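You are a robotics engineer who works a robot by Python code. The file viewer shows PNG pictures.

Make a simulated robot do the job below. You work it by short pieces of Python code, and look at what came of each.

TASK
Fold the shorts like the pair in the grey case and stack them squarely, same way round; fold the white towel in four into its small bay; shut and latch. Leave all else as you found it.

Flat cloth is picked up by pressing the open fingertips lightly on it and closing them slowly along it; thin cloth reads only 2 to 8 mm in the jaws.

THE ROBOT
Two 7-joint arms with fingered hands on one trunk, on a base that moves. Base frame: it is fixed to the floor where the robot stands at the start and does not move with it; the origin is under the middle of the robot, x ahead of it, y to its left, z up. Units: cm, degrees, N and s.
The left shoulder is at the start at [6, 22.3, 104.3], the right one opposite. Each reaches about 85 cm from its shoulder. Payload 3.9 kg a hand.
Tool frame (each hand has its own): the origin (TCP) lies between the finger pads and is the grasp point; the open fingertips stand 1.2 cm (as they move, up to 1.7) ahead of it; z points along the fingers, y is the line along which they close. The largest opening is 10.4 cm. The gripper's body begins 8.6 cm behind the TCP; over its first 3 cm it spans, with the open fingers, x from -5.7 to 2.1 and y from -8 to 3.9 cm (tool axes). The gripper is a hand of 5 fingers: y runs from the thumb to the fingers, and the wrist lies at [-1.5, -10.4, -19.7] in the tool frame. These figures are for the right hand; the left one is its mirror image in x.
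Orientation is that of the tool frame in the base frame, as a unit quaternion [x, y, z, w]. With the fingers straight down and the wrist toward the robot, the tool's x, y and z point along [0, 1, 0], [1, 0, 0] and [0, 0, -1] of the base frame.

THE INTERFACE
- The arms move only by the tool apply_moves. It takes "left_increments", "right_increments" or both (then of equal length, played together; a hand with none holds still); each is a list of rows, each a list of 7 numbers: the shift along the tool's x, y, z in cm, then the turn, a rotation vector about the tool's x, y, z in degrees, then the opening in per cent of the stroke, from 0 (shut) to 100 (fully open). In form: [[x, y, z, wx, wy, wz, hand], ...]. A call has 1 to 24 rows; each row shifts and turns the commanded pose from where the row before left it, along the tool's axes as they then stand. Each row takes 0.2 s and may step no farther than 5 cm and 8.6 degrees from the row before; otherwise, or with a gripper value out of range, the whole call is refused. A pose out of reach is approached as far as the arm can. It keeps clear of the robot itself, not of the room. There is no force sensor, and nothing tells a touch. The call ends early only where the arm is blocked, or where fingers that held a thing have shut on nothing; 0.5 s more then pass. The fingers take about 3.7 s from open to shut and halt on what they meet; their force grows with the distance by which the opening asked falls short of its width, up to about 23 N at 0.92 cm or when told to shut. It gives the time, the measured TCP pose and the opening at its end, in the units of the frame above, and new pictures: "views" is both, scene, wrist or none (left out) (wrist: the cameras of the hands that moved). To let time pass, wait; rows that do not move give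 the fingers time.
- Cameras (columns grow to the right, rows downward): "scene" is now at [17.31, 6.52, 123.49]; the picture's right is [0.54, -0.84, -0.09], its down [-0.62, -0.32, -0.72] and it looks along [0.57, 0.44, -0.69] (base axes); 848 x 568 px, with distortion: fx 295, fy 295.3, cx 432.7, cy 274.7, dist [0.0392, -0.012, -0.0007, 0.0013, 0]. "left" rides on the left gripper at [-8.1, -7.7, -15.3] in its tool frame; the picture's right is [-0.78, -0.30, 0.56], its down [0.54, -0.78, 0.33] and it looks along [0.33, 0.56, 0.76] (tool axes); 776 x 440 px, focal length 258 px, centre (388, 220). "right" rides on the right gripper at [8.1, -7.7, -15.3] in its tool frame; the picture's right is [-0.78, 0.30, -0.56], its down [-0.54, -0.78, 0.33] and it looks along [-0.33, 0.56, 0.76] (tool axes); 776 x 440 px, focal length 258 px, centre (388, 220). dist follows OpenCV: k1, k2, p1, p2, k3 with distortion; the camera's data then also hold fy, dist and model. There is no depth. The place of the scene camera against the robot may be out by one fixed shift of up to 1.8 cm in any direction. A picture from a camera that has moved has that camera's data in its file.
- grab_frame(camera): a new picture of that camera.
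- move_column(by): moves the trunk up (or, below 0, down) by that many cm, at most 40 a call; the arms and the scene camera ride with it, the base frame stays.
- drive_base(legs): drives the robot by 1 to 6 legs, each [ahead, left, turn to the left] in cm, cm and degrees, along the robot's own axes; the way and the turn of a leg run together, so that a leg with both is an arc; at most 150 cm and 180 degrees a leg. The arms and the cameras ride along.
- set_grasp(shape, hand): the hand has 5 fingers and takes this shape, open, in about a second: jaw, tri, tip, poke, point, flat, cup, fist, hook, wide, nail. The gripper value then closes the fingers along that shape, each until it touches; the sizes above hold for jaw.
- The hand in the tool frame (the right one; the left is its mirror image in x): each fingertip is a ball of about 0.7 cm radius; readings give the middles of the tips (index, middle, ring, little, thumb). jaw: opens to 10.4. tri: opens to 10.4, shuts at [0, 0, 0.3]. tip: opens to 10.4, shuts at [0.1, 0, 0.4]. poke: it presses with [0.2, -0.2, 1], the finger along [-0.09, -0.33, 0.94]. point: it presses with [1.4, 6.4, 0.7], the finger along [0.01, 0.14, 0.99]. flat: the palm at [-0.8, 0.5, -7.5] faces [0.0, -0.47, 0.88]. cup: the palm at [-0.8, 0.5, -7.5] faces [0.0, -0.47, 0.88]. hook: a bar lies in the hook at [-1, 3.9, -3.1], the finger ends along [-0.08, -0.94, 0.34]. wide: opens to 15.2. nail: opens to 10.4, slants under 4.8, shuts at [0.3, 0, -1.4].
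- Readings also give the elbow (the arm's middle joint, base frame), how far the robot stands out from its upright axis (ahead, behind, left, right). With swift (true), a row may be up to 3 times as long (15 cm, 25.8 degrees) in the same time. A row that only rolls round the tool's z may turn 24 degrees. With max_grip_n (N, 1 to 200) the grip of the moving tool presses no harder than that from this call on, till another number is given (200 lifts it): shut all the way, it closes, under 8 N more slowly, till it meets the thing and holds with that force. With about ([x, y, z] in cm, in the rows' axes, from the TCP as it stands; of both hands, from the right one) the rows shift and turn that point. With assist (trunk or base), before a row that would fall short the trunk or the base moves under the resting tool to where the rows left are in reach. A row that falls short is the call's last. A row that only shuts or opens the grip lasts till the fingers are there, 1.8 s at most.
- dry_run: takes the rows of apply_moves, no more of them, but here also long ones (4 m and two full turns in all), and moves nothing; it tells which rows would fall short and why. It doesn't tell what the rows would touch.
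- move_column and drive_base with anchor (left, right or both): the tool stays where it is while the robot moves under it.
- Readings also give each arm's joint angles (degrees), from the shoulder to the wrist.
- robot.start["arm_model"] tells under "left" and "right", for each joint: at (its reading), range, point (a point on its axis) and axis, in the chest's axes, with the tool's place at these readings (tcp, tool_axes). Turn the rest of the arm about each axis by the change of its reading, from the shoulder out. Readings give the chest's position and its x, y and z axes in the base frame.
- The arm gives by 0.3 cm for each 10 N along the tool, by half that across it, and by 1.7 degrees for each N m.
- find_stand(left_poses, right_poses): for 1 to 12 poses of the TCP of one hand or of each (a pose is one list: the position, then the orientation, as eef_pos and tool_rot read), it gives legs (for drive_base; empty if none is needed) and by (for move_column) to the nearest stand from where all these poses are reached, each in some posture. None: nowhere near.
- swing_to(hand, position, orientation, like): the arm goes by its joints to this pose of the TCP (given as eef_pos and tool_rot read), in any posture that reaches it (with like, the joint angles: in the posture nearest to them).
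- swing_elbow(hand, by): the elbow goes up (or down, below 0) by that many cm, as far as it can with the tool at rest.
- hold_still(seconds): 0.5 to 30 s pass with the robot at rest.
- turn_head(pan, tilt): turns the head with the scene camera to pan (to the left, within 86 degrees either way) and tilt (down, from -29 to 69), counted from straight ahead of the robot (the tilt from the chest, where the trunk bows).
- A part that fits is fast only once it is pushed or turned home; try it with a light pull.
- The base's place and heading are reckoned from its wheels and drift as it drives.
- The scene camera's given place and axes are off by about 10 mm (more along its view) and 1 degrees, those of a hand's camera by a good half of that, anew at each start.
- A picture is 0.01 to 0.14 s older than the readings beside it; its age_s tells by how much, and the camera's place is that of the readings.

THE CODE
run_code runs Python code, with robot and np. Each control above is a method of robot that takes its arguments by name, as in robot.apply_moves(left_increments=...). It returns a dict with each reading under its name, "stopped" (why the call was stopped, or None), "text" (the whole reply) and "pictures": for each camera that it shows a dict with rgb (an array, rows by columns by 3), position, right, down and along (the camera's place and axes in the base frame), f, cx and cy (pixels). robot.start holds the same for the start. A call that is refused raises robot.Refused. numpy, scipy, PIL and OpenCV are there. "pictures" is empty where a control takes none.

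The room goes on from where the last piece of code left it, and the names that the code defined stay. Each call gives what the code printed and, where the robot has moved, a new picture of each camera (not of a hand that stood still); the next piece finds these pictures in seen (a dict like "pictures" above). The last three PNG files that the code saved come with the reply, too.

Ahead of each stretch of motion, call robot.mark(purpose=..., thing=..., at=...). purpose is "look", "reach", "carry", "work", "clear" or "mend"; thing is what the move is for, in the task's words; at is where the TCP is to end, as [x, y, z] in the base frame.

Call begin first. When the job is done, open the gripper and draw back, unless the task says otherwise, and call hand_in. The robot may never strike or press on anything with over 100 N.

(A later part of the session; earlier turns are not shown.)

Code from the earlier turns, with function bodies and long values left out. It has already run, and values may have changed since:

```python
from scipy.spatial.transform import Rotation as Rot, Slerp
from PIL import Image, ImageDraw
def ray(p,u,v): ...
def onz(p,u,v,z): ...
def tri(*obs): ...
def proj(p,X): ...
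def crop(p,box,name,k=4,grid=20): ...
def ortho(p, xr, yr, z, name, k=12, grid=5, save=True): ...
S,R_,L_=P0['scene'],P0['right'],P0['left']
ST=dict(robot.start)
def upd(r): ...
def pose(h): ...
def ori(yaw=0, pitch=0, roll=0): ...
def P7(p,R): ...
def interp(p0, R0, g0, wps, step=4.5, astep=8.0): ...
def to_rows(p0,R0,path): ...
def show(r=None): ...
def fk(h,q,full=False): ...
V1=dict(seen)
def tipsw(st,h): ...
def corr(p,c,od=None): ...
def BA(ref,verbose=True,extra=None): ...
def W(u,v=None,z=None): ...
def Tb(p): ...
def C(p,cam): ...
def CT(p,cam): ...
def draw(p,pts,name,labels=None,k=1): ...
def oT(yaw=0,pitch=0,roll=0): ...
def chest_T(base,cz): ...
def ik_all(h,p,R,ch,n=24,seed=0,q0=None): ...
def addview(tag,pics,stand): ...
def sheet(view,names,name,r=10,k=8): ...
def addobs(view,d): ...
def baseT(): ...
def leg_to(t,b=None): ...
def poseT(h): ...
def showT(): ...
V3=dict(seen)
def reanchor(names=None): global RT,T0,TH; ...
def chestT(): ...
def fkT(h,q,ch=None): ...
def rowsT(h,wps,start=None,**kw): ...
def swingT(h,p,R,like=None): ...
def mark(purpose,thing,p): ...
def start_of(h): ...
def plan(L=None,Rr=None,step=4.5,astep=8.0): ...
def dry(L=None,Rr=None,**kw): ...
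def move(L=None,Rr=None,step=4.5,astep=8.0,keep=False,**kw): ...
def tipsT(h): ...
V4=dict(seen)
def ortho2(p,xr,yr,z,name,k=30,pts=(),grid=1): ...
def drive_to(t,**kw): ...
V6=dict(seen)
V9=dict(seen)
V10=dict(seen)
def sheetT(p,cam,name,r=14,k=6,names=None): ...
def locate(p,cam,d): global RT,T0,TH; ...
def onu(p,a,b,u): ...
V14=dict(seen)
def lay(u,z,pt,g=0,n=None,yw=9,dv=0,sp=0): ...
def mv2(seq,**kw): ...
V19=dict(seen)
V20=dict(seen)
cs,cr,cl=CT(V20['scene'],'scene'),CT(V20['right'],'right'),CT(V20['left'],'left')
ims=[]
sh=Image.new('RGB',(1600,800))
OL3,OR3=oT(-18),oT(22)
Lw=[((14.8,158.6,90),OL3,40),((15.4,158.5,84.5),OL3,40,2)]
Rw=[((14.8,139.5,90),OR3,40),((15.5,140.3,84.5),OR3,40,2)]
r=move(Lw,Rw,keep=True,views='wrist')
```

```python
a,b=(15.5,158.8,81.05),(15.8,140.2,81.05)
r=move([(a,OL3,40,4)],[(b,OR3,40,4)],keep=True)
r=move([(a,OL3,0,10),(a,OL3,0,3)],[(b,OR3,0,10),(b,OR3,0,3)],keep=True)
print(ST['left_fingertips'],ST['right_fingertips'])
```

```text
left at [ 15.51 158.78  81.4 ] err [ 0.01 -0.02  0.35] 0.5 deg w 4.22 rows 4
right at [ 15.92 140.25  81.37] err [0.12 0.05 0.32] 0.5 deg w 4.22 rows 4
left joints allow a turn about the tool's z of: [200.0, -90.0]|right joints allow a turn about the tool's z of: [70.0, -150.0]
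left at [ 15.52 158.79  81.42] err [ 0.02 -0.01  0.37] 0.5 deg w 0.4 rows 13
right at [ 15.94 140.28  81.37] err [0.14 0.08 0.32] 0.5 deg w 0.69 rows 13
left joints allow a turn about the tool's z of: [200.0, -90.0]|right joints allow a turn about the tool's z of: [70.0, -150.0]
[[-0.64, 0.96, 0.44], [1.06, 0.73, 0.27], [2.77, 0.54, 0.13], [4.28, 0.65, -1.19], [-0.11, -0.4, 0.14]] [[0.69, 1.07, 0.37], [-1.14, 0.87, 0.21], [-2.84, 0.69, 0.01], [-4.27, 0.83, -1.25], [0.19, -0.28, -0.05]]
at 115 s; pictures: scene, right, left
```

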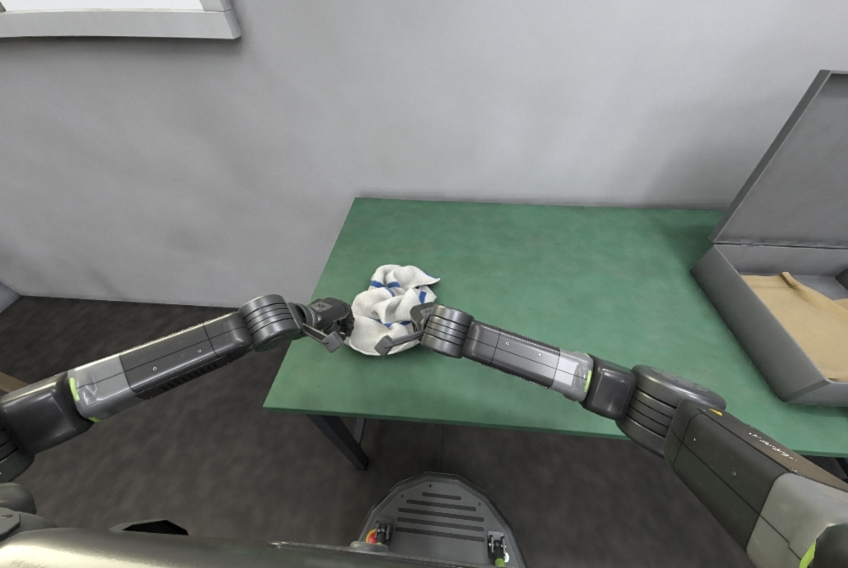

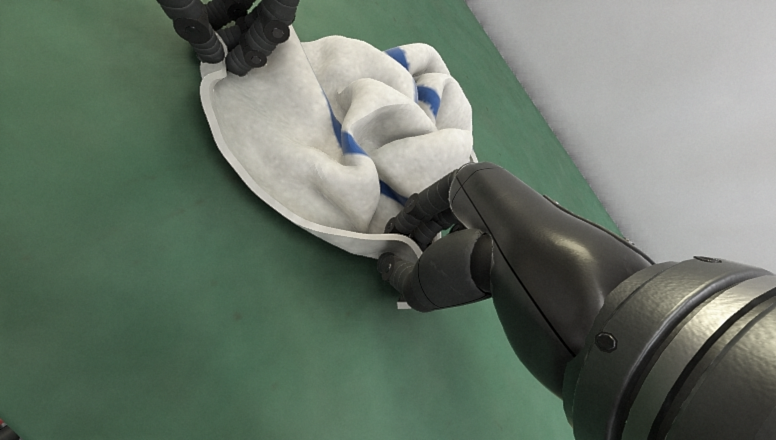

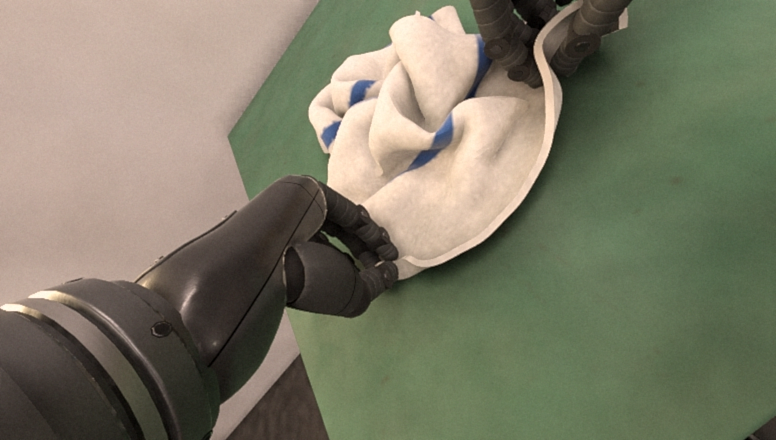

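```python
V21=dict(seen)
crop(V21['left'],(330,200,470,320),'a.png',7);crop(V21['right'],(170,0,330,110),'b.png',7)
mark('work','spread the white towel',(18,148,133))
r=move([((16.5,158.8,85),OL3,0),((19,158.0,93),oT(-13),0)],[((16.8,140.0,85),OR3,0),((19,138.2,93),oT(15),0)],step=1.6,keep=True)
```

```text
left at [ 19.08 158.04  92.98] err [ 0.08  0.04 -0.02] 0.2 deg w 0.23 rows 9
right at [ 19.1  138.23  92.95] err [ 0.1   0.03 -0.05] 0.1 deg w 0.46 rows 9
left joints allow a turn about the tool's z of: [200.0, -130.0]|right joints allow a turn about the tool's z of: [40.0, -200.0]
at 117 s; pictures: scene, right, left, a.png, b.png
```

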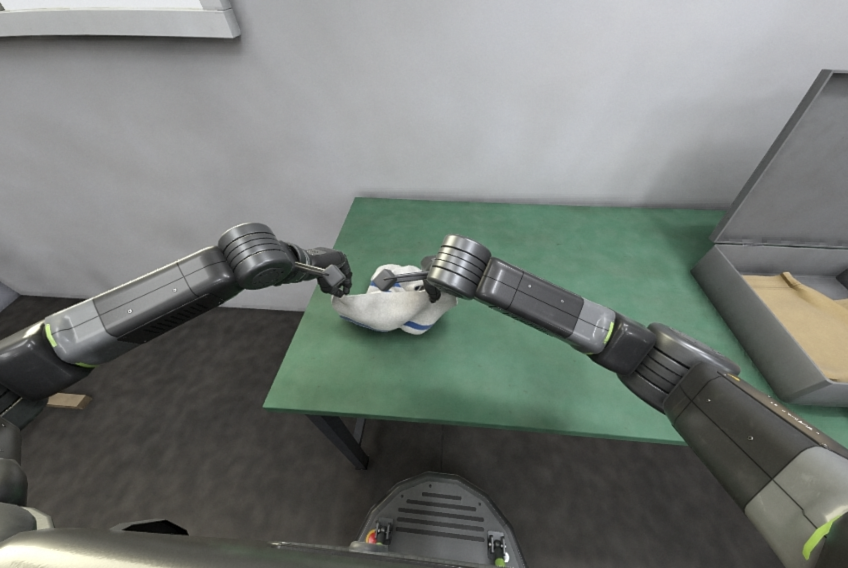

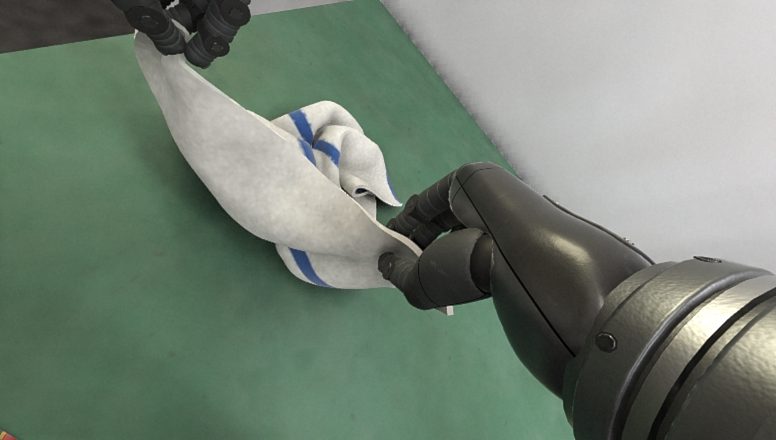

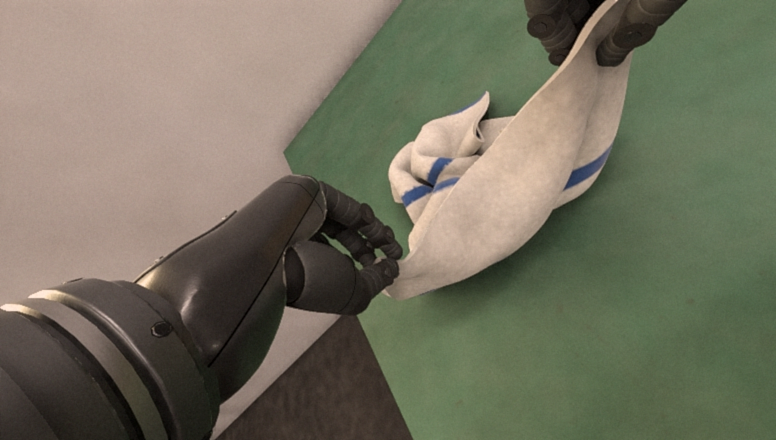

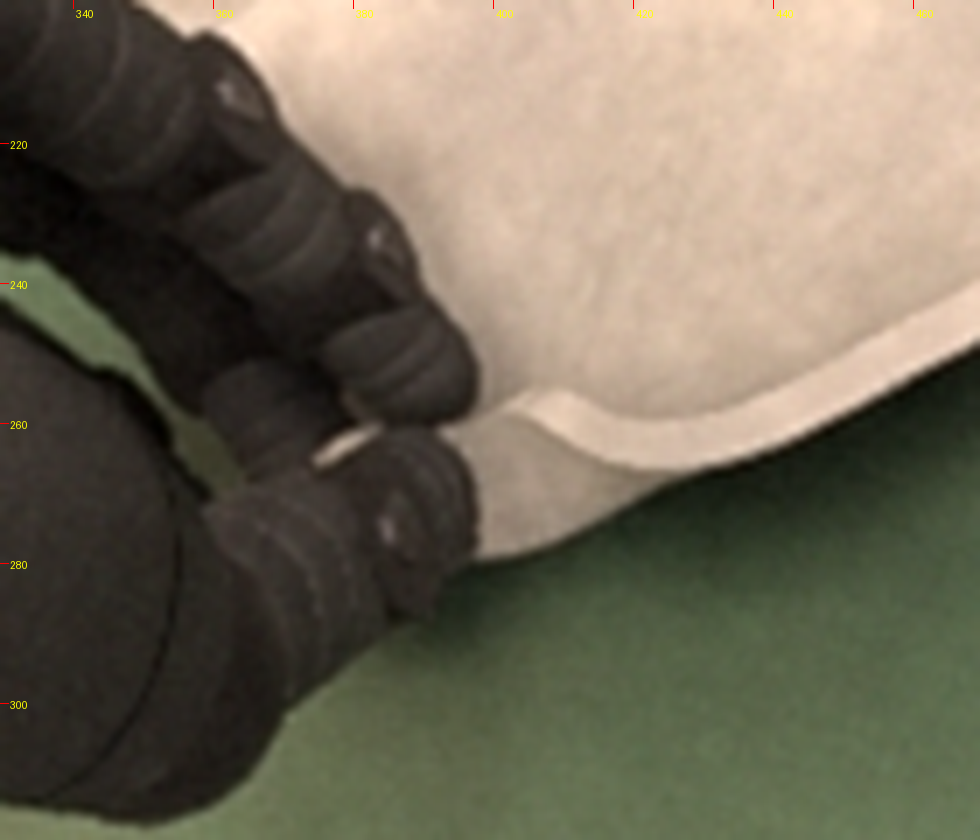

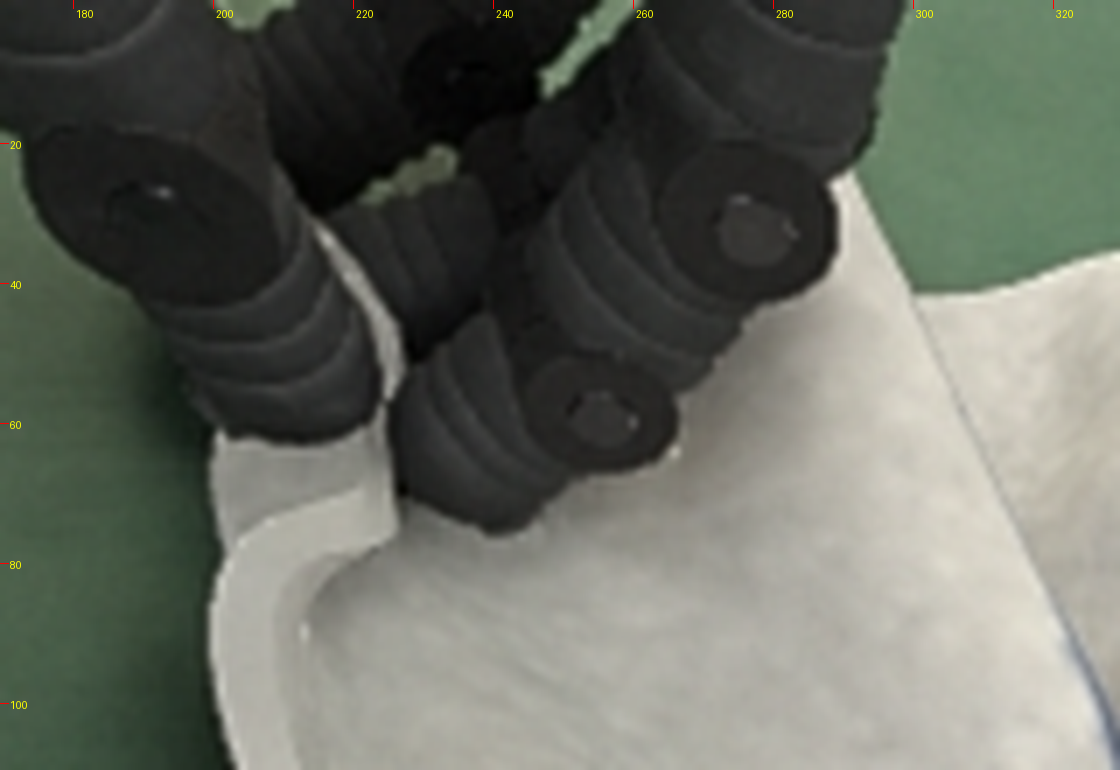

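```python
def tw(u,vc,z,pt,g=0,n=None,sp=20.2,yl=-10,yr=10):
    Rp=Rot.from_euler('y',-pt,degrees=True)
    return ((u,vc+sp/2,z),Rp*oT(yl),g,n),((u,vc-sp/2,z),Rp*oT(yr),g,n)
seq=[tw(24,146,112,8),tw(23,139,134,18)]
dry([s[0] for s in seq],[s[1] for s in seq])
r=mv2(seq,step=2.2);showT()
```

```text
11 rows: every row is in reach
left at [ 22.98 149.22 133.96] err [-0.02  0.12 -0.04] 0.2 deg w 0.23 rows 20
right at [ 22.95 129.   133.93] err [-0.05  0.1  -0.07] 0.2 deg w 0.33 rows 20
left joints allow a turn about the tool's z of: [130.0, -140.0]|right joints allow a turn about the tool's z of: [120.0, -130.0]
left [ 22.98 149.22 133.96] y [ 0.94 -0.17  0.31] z [ 0.31  0.   -0.95] w 0.23 q [  99   37  -49  106   61 -103   44] el [  2.34 174.18 129.2 ]
right [ 22.95 129.   133.93] y [0.94 0.18 0.3 ] z [ 0.31 -0.   -0.95] w 0.33 q [ 105   21  -57  100   57 -103   54] el [  4.98 100.86 132.3 ]
base [-25.7  133.66  -0.72] chest z 123.58 t 125.9
at 126 s; pictures: scene, right, left
```

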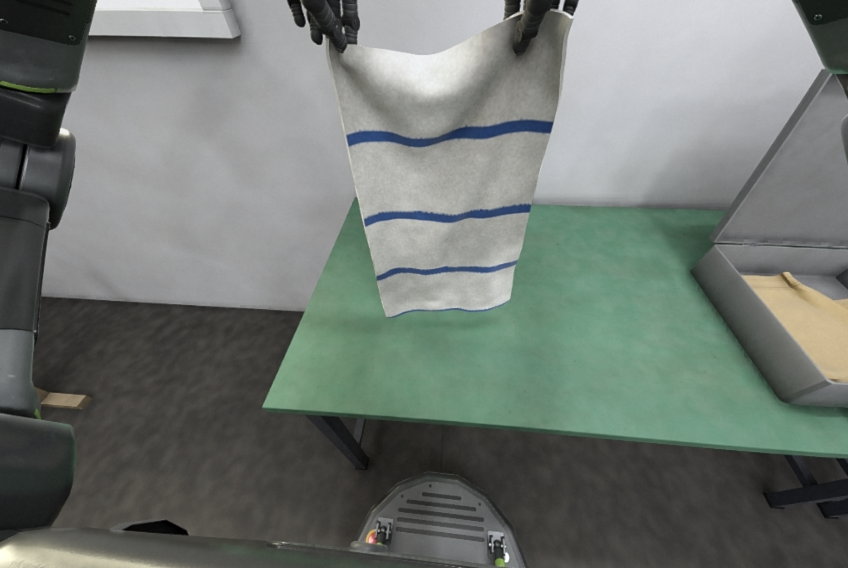

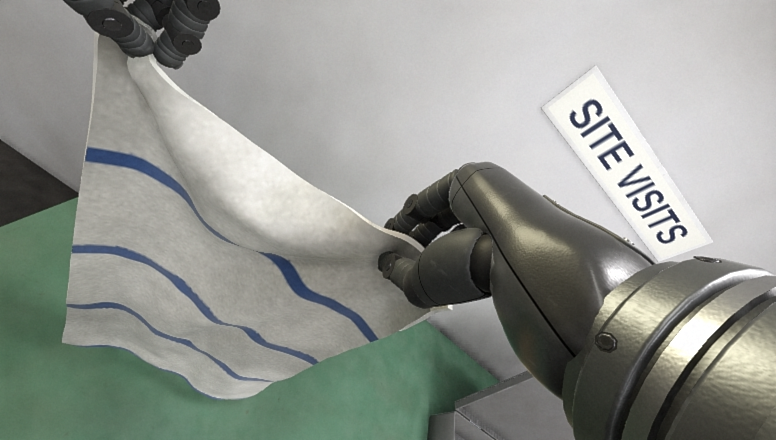

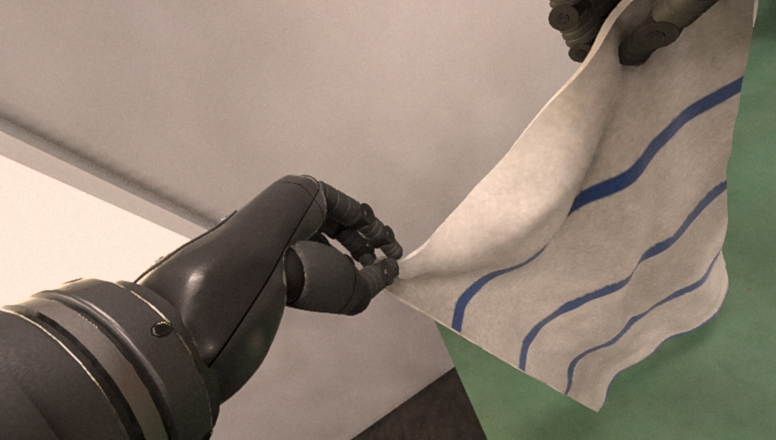

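```python
V22=dict(seen);cs,cr,cl=CT(V22['scene'],'scene'),CT(V22['right'],'right'),CT(V22['left'],'left')
print('bottom L',tri((cs,387,317),(cr,62,343),(cl,599,411)))
print('top L',tri((cs,327,39),(cr,98,33)))
for i,(a,b,c) in enumerate([((347,139),(87,155),(457,330)),((365,221),(73,249),(524,369)),((376,279),(67,305),(569,394))]): print('stripe L',i,tri((cs,*a),(cr,*b),(cl,*c)))
for i,(a,b,c) in enumerate([((552,126),(375,340),(742,85)),((531,208),(317,362),(727,185)),((517,263),(272,381),(721,251))]): print('stripe R',i,tri((cs,*a),(cr,*b),(cl,*c)))
print('bottom R',tri((cs,511,299),(cl,728,282)),'top R',tri((cs,573,14),(cr,452,306)))
crop(V22['scene'],(300,0,600,330),'a.png',4)
```

```text
bottom L (array([ 18.55, 148.38,  85.89]), array([0.15, 0.31, 0.17]))
top L (array([ 21.35, 149.4 , 134.13]), array([0.18, 0.18]))
stripe L 0 (array([ 21.68, 149.89, 123.71]), array([0.05, 0.07, 0.02]))
stripe L 1 (array([ 20.51, 149.41, 110.98]), array([0.08, 0.19, 0.11]))
stripe L 2 (array([ 19.67, 149.16,  97.47]), array([0.16, 0.29, 0.37]))
stripe R 0 (array([ 22.73, 123.14, 125.69]), array([0.04, 0.11, 0.09]))
stripe R 1 (array([ 23.97, 122.34, 112.52]), array([0.08, 0.2 , 0.16]))
stripe R 2 (array([ 23.86, 122.49,  99.57]), array([0.69, 0.3 , 0.45]))
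bottom R (array([ 23.68, 121.33,  88.35]), array([0.54, 0.54])) top R (array([ 21.15, 124.73, 136.39]), array([0.06, 0.06]))
at 126 s; pictures: a.png
```

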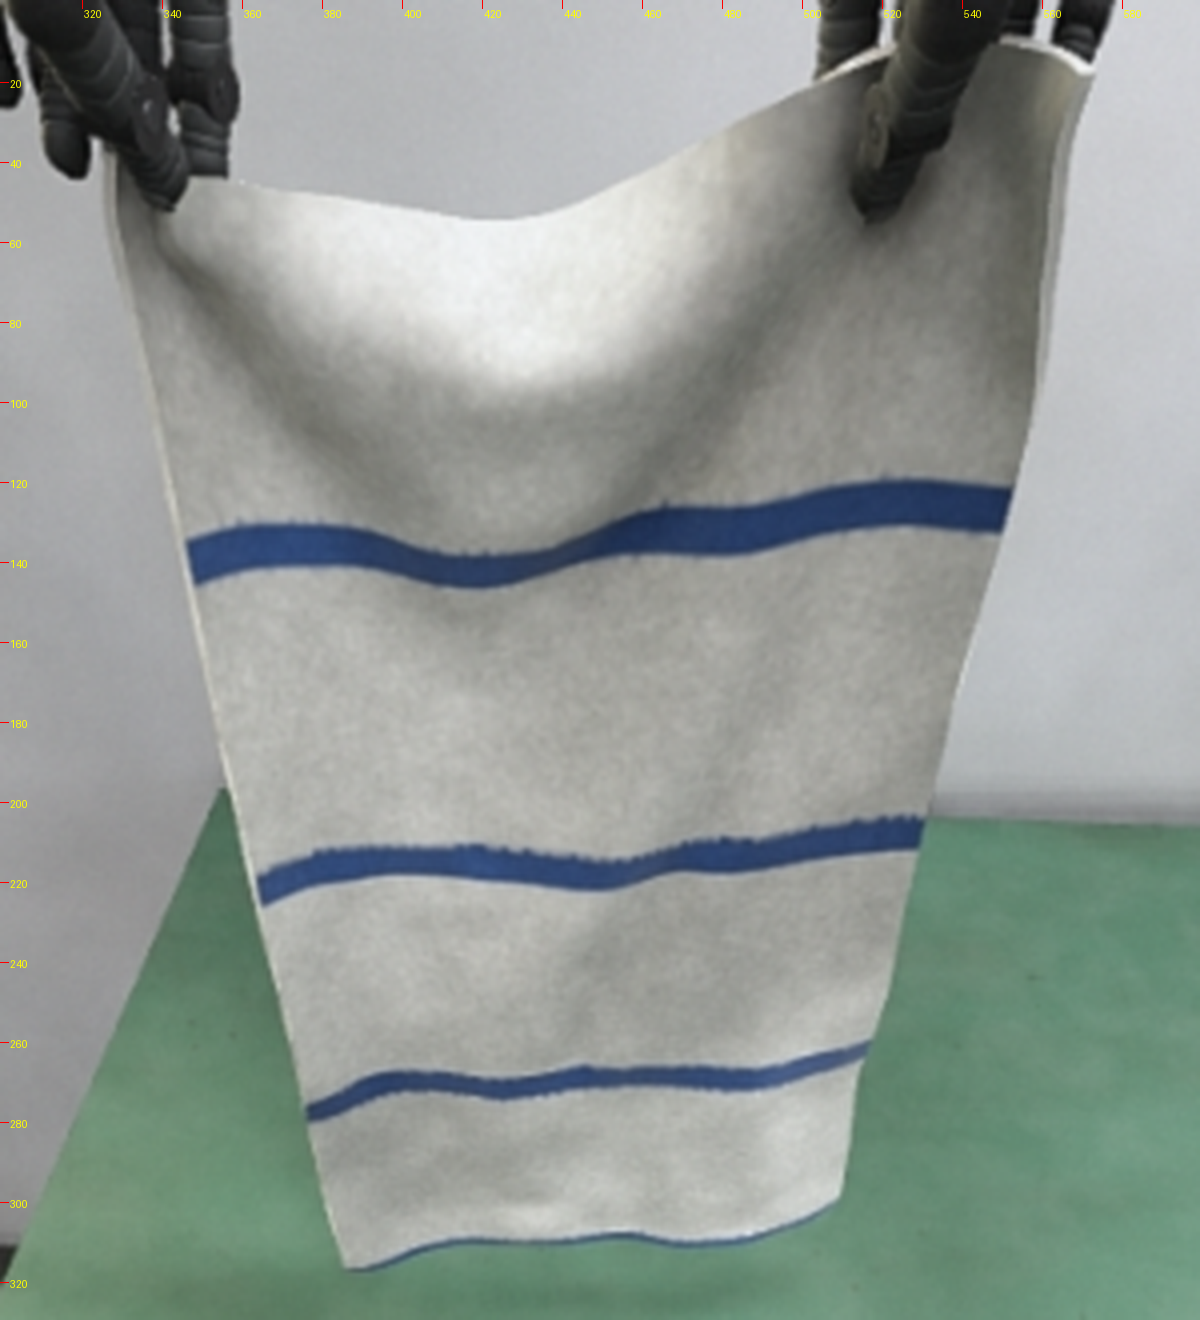

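```python
def tw2(u,ze,pt,g=0,n=None,vc=137,sp=21.4,yl=-7,yr=7,du=0,dz=-2.1):
    Rp=Rot.from_euler('y',-pt,degrees=True)
    return ((u,vc+sp/2,ze+79.75),Rp*oT(yl),g,n),((u+du,vc-sp/2,ze+79.75+dz),Rp*oT(yr),g,n)
mark('work','fold the white towel in half',(17.5,147.7,83))
seq=[tw2(18.5,50,12,n=5),tw2(19.5,48,10,n=2),tw2(31,36.3,0)]
dry([s[0] for s in seq],[s[1] for s in seq])
r=mv2(seq,step=1.7)
```

```text
11 rows: every row is in reach
left at [ 31.06 147.75 115.99] err [ 0.06  0.05 -0.06] 0.3 deg w 0.2 rows 17
right at [ 30.98 126.32 113.93] err [-0.02  0.02 -0.02] 0.3 deg w 0.33 rows 17
left joints allow a turn about the tool's z of: [110.0, -120.0]|right joints allow a turn about the tool's z of: [100.0, -110.0]
at 131 s; pictures: scene, right, left
```

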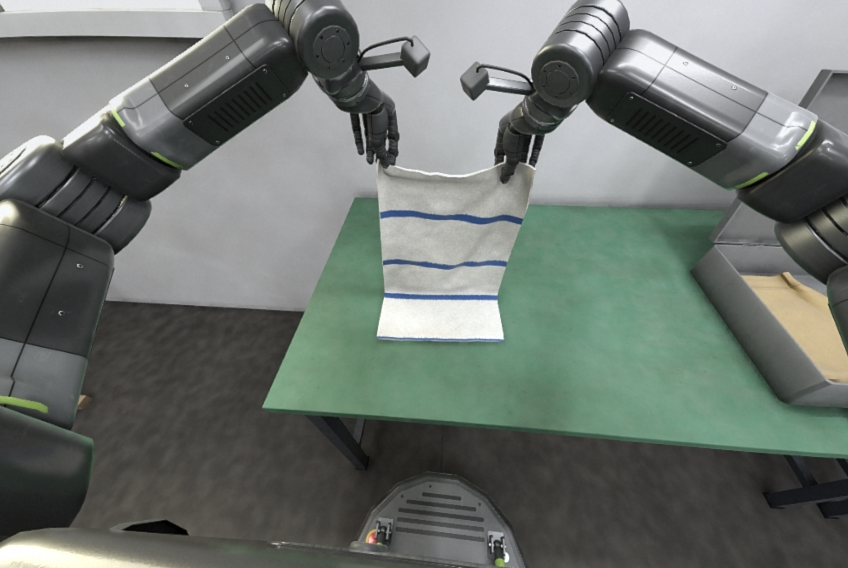

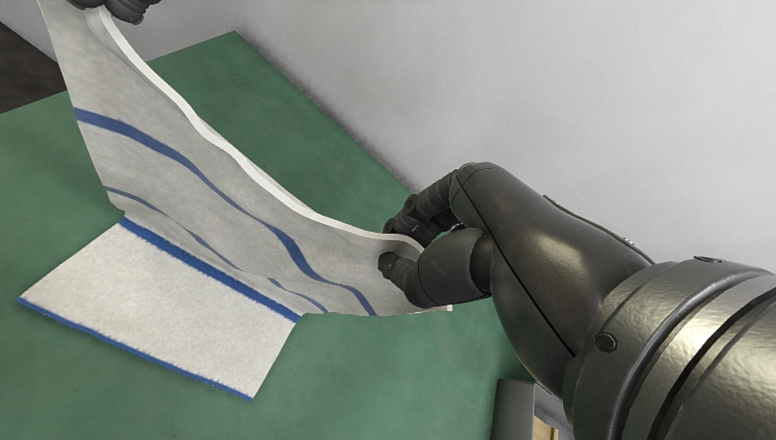

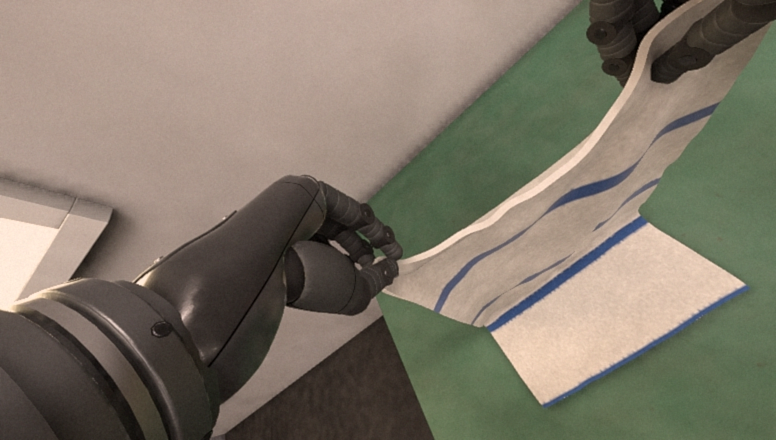

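```python
V23=dict(seen);cs,cr,cl=CT(V23['scene'],'scene'),CT(V23['right'],'right'),CT(V23['left'],'left')
print('BL',tri((cs,376,339),(cr,17,300),(cl,544,407)),'BR',tri((cs,504,341),(cr,253,400),(cl,749,288)))
print('stripe3 L',tri((cs,383,296),(cr,120,221),(cl,490,328)),'R',tri((cs,498,298),(cr,298,319),(cl,643,221)))
print('stripe2 L',tri((cs,383,262),(cr,106,188),(cl,475,324)),'R',tri((cs,506,263),(cr,326,312),(cl,660,180)))
print('top L',tri((cs,377,164),(cl,382,291)),'top R',tri((cs,536,168),(cr,452,306)))
ortho(cs,(8,48),(110,160),80.4,'a.png',k=18)
```

```text
BL (array([ 16.26, 151.06,  79.9 ]), array([0.04, 0.12, 0.13])) BR (array([ 18.  , 121.32,  80.14]), array([0.01, 0.16, 0.16]))
stripe3 L (array([ 28.71, 151.58,  80.24]), array([0.25, 0.18, 0.43])) R (array([ 30.43, 122.1 ,  80.16]), array([0.24, 0.2 , 0.18]))
stripe2 L (array([ 28.56, 150.06,  93.24]), array([0.1 , 0.24, 0.28])) R (array([ 30.91, 122.08,  92.79]), array([0.04, 0.18, 0.16]))
top L (array([ 29.54, 148.45, 116.27]), array([0.04, 0.04])) top R (array([ 30.12, 121.54, 116.24]), array([0.05, 0.05]))
at 131 s; pictures: a.png
```

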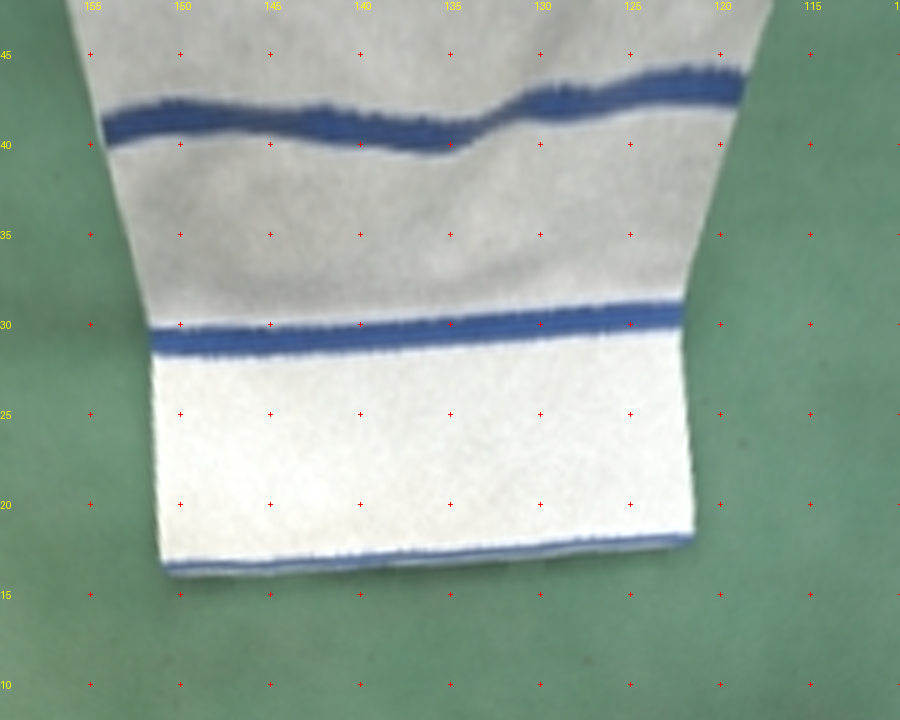

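```python
AX=np.array([np.cos(np.radians(3.3)),np.sin(np.radians(3.3))])
def tw3(x,ze,pt,g=0,n=None,dx=0,dz=-2.1,inn=0):
    Rz=Rot.from_euler('z',3.3,degrees=True);Rp=Rz*Rot.from_euler('y',-pt,degrees=True)
    a=np.array([16.3,149.7-inn])+x*AX;b=np.array([17.6,127.2+inn])+(x+dx)*AX
    return ((a[0],a[1],ze+79.75),Rp*oT(-5),g,n),((b[0],b[1],ze+79.75+dz),Rp*oT(5),g,n)
seq=[tw3(20,30.4,0,inn=.3),tw3(25.4,25,3,inn=.2),tw3(24.6,24.5,5,n=1,inn=.2),tw3(9,9.4,20)]
dry([s[0] for s in seq],[s[1] for s in seq])
r=mv2(seq,step=1.7)
```

```text
11 rows: every row is in reach
left at [ 25.36 150.35  89.2 ] err [0.08 0.13 0.05] 0.2 deg w 0.17 rows 25
right at [ 26.59 127.7   87.08] err [ 0.01 -0.02  0.03] 0.3 deg w 0.33 rows 25
left joints allow a turn about the tool's z of: [60.0, -110.0]|right joints allow a turn about the tool's z of: [110.0, -80.0]
at 140 s; pictures: scene, right, left
```

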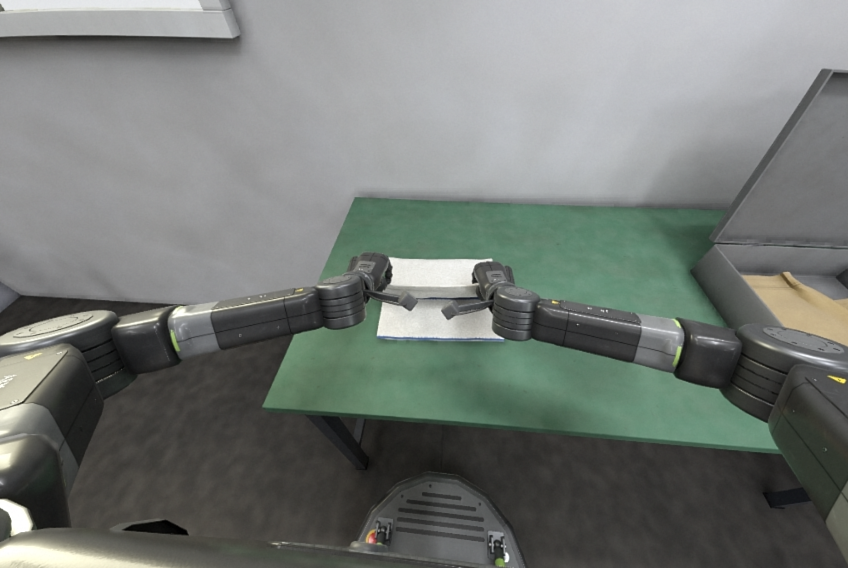

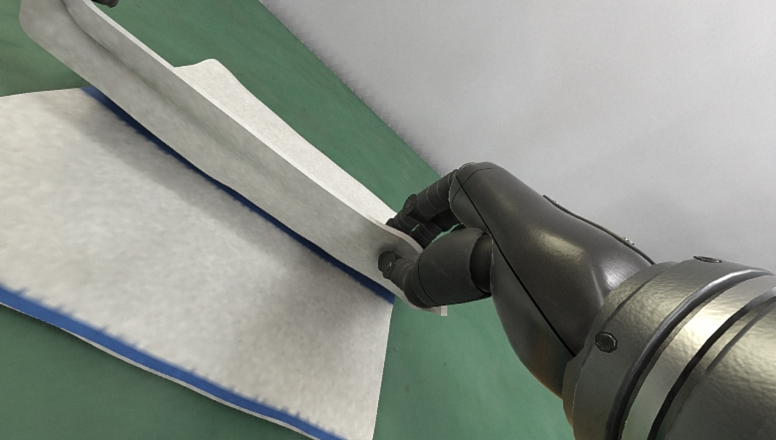

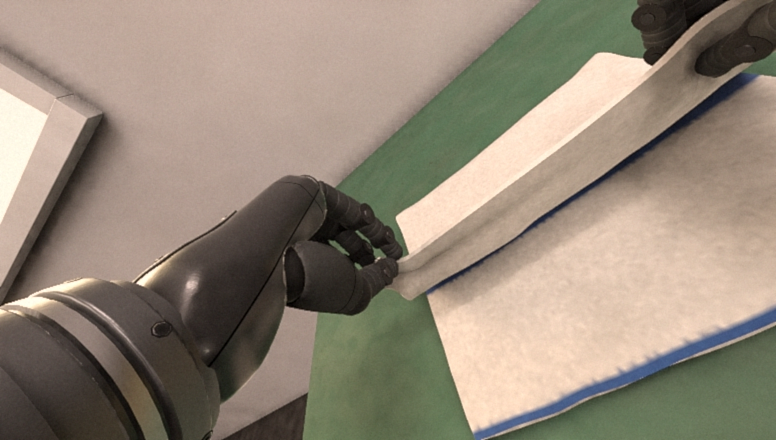

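```python
V24=dict(seen);cs,cr,cl=CT(V24['scene'],'scene'),CT(V24['right'],'right'),CT(V24['left'],'left')
print('fold L',tri((cr,216,59),(cl,396,216)),'fold R',tri((cs,492,259),(cl,601,53)),'mid',onz(cs,440,259,81.5))
print('bottom',onz(cs,376,339,80.3),onz(cs,504,341,80.3))
ortho(cs,(8,48),(110,160),81.0,'a.png',k=18);crop(V24['right'],(0,0,460,340),'b.png',3)
```

```text
fold L (array([ 40.81, 152.33,  82.24]), array([0.04, 0.04])) fold R (array([ 43.13, 122.98,  81.69]), array([0.02, 0.02])) mid [ 42.17 137.77  81.5 ]
bottom [ 15.92 150.96  80.3 ] [ 17.83 121.4   80.3 ]
at 140 s; pictures: a.png, b.png
```

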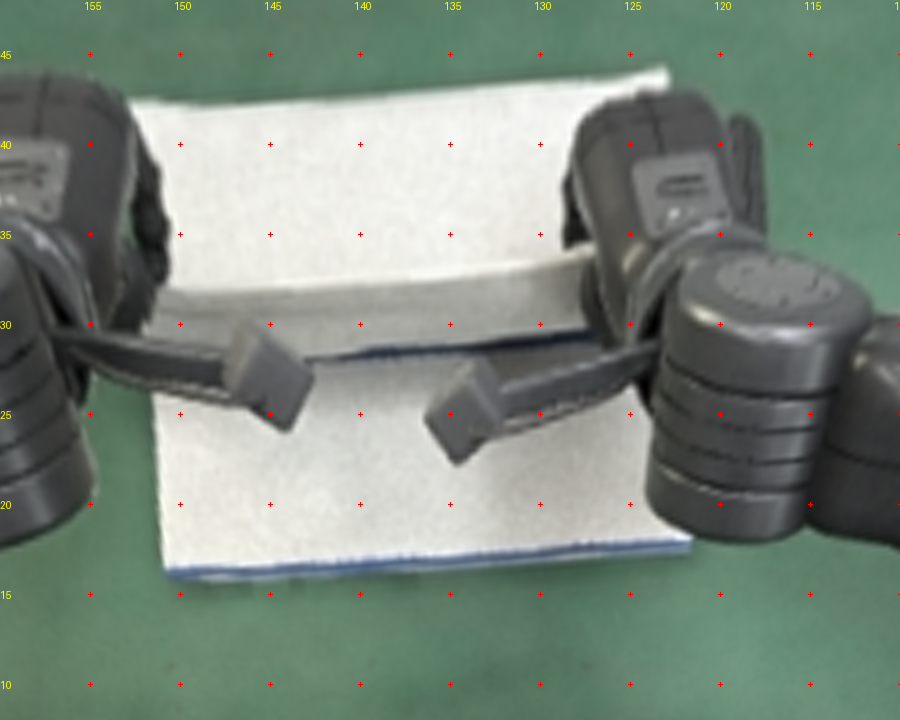

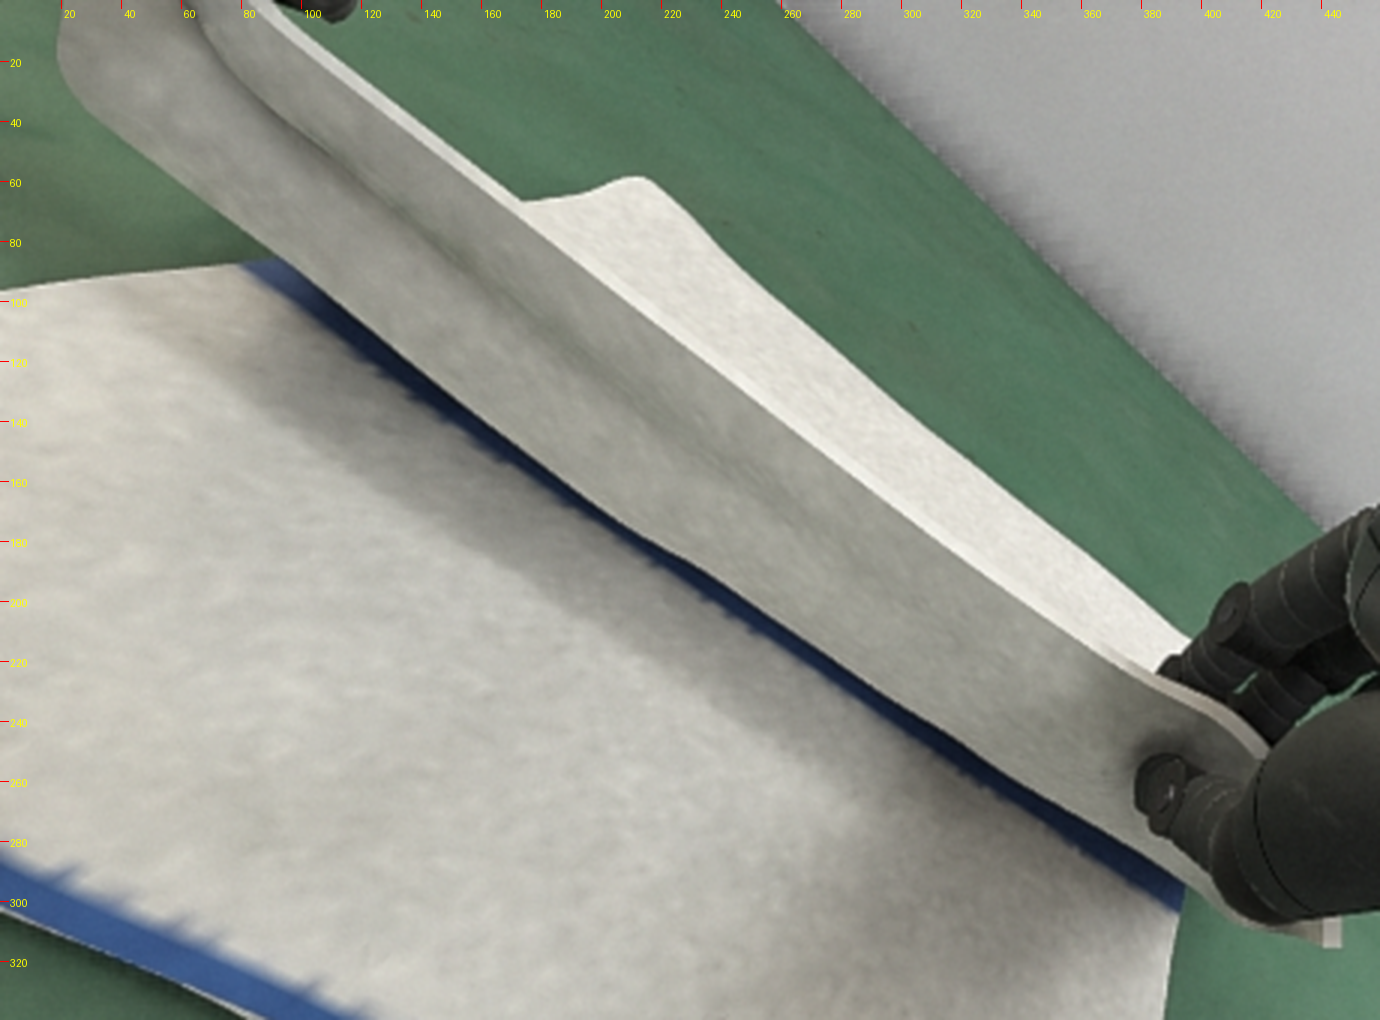

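```python
seq=[tw3(4.3,5.4,28,dx=.3,dz=-1.8),tw3(1.0,2.8,30,dx=2.0,dz=0)]
dry([s[0] for s in seq],[s[1] for s in seq])
r=mv2(seq,step=1.2)
```

```text
3 rows: every row is in reach
left at [ 17.29 149.81  82.66] err [-0.    0.05  0.11] 0.3 deg w 0.1 rows 10
right at [ 20.63 127.45  82.57] err [0.04 0.08 0.02] 0.2 deg w 0.33 rows 10
left joints allow a turn about the tool's z of: [100.0, -130.0]|right joints allow a turn about the tool's z of: [120.0, -110.0]
at 143 s; pictures: scene, right, left
```

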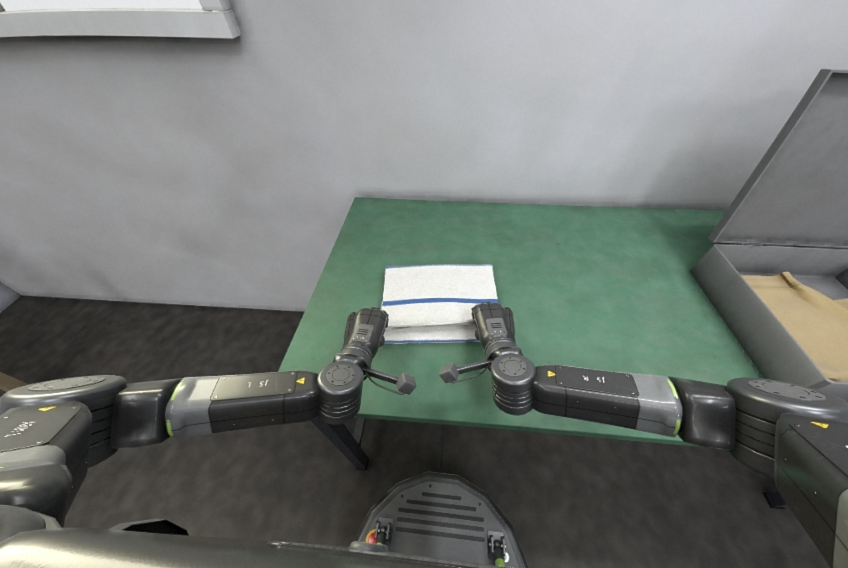

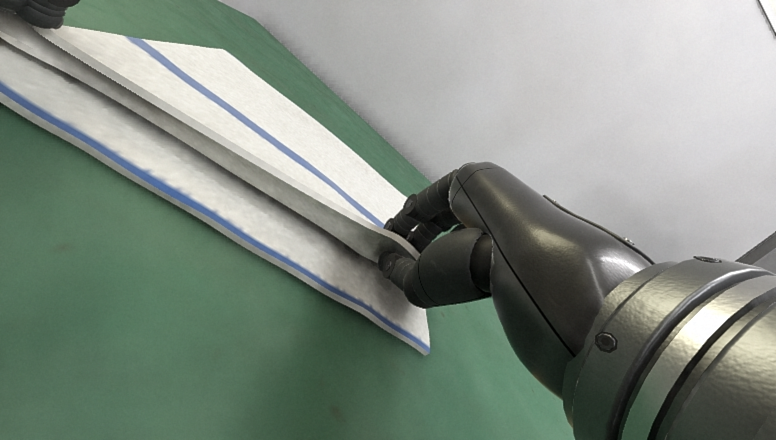

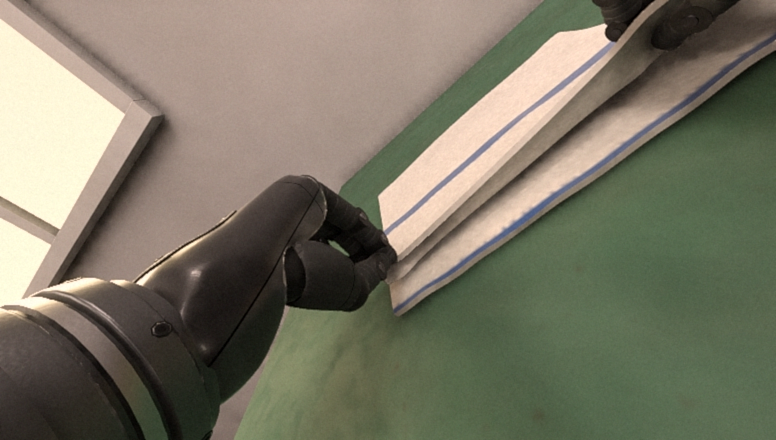

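```python
V25=dict(seen);cs,cr,cl=CT(V25['scene'],'scene'),CT(V25['right'],'right'),CT(V25['left'],'left')
print('BL',onz(cl,397,316,80.2),'BR',onz(cr,428,354,80.2),'mid',onz(cs,430,343,80.3))
print('fold L',tri((cs,385,266),(cr,226,49),(cl,378,196)),'fold R',tri((cs,493,265),(cl,558,33)))
print('stripe1 L',tri((cs,382,302),(cr,133,38),(cl,386,233)),'mid',onz(cs,440,300,81),'right',onz(cs,472,300.5,81))
ortho(cs,(8,48),(110,160),81.0,'a.png',k=18);crop(V25['left'],(340,180,560,340),'b.png',5)
```

```text
BL [ 15.08 150.74  80.2 ] BR [ 17.95 121.17  80.2 ] mid [ 15.84 138.35  80.3 ]
fold L (array([ 38.33, 153.15,  81.19]), array([0.12, 0.1 , 0.07])) fold R (array([ 40.87, 122.83,  81.62]), array([0.05, 0.05]))
stripe1 L (array([ 25.81, 151.41,  81.14]), array([0.09, 0.17, 0.16])) mid [ 27.84 136.83  81.  ] right [ 28.35 128.69  81.  ]
at 143 s; pictures: a.png, b.png
```

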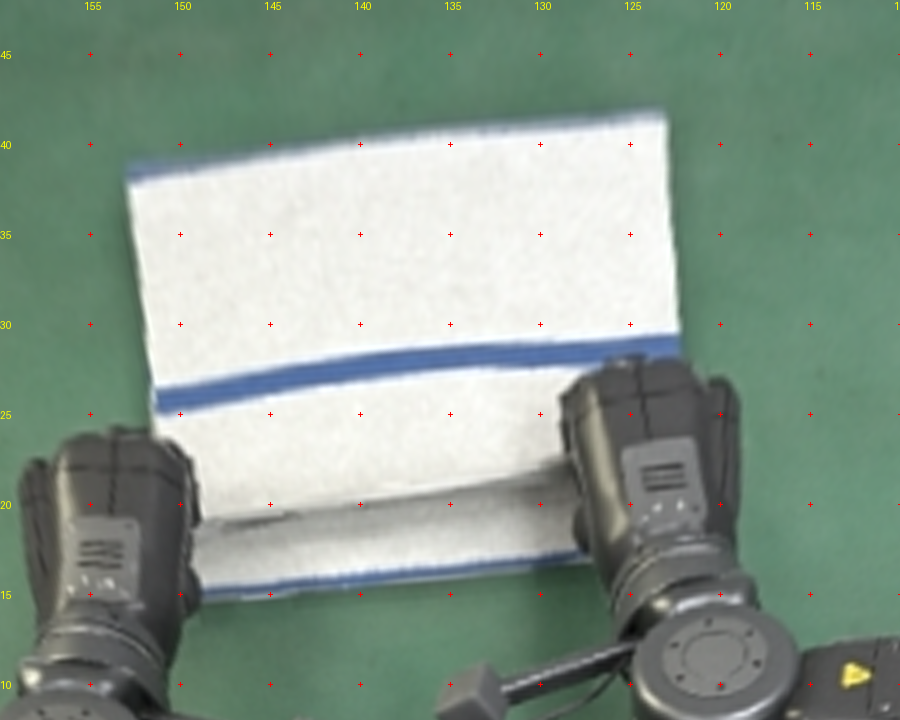

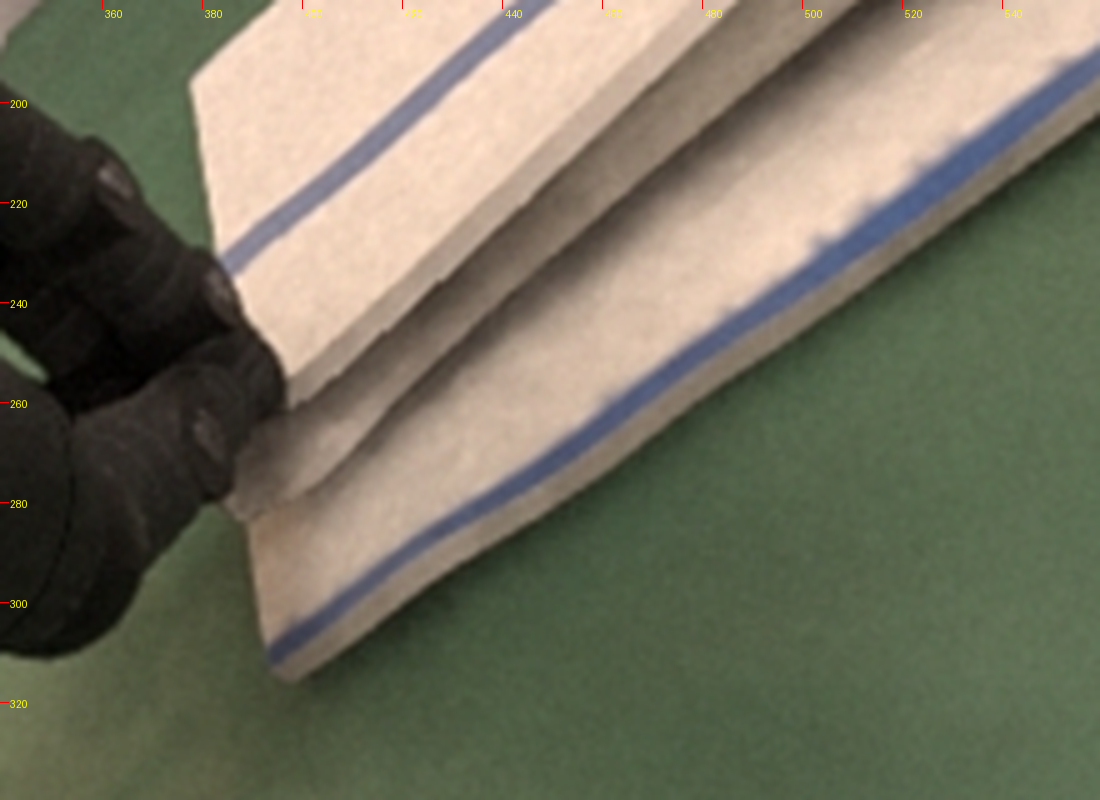

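```python
mark('clear','the white towel',(14,150,90))
def up(s,dz,g,n=None): return tuple(((w[0][0],w[0][1],w[0][2]+dz),w[1],g,n) for w in s)
seq=[up(tw3(0.8,2.8,30,dx=2.0,dz=0),.3,24,5),up(tw3(-2.5,2.8,25,dx=1.6,dz=0),1.8,32,3),up(tw3(-3,2.8,8,dx=1,dz=0,inn=-3),9,50,3)]
r=mv2(seq)
c0=CT(S,'scene');c1=CT(V14['scene'],'scene')
print('green leg foot',onz(c1,548,483,0),'blue leg foot',onz(c1,597,494,0),'left green foot',onz(CT(V20['scene'],'scene'),362,467,0))
print('blue corner',tri((CT(V14['scene'],'scene'),746,459),(CT(V1['scene'],'scene'),797,440),(CT(V19['scene'],'scene'),746,459)),[onz(c1,746,459,z) for z in(70,75,80)])
```

```text
left at [ 13.42 152.61  91.48] err [ 0.11  0.08 -0.07] 0.3 deg w 5.02 rows 11
right at [ 15.79 124.14  91.5 ] err [ 0.19  0.05 -0.05] 0.3 deg w 4.98 rows 11
left joints allow a turn about the tool's z of: [260.0, -40.0]|right joints allow a turn about the tool's z of: [90.0, -240.0]
green leg foot [2.55 9.33 0.  ] blue leg foot [ 0.74 -8.46  0.  ] left green foot [  3.1  165.39   0.  ]
blue corner (array([-2.75, -4.73, 76.14]), array([0.66, 1.14, 0.47])) [array([-0.52, -9.91, 70.  ]), array([-1.82, -5.53, 75.  ]), array([-3.12, -1.16, 80.  ])]
at 147 s; pictures: scene, right, left
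```

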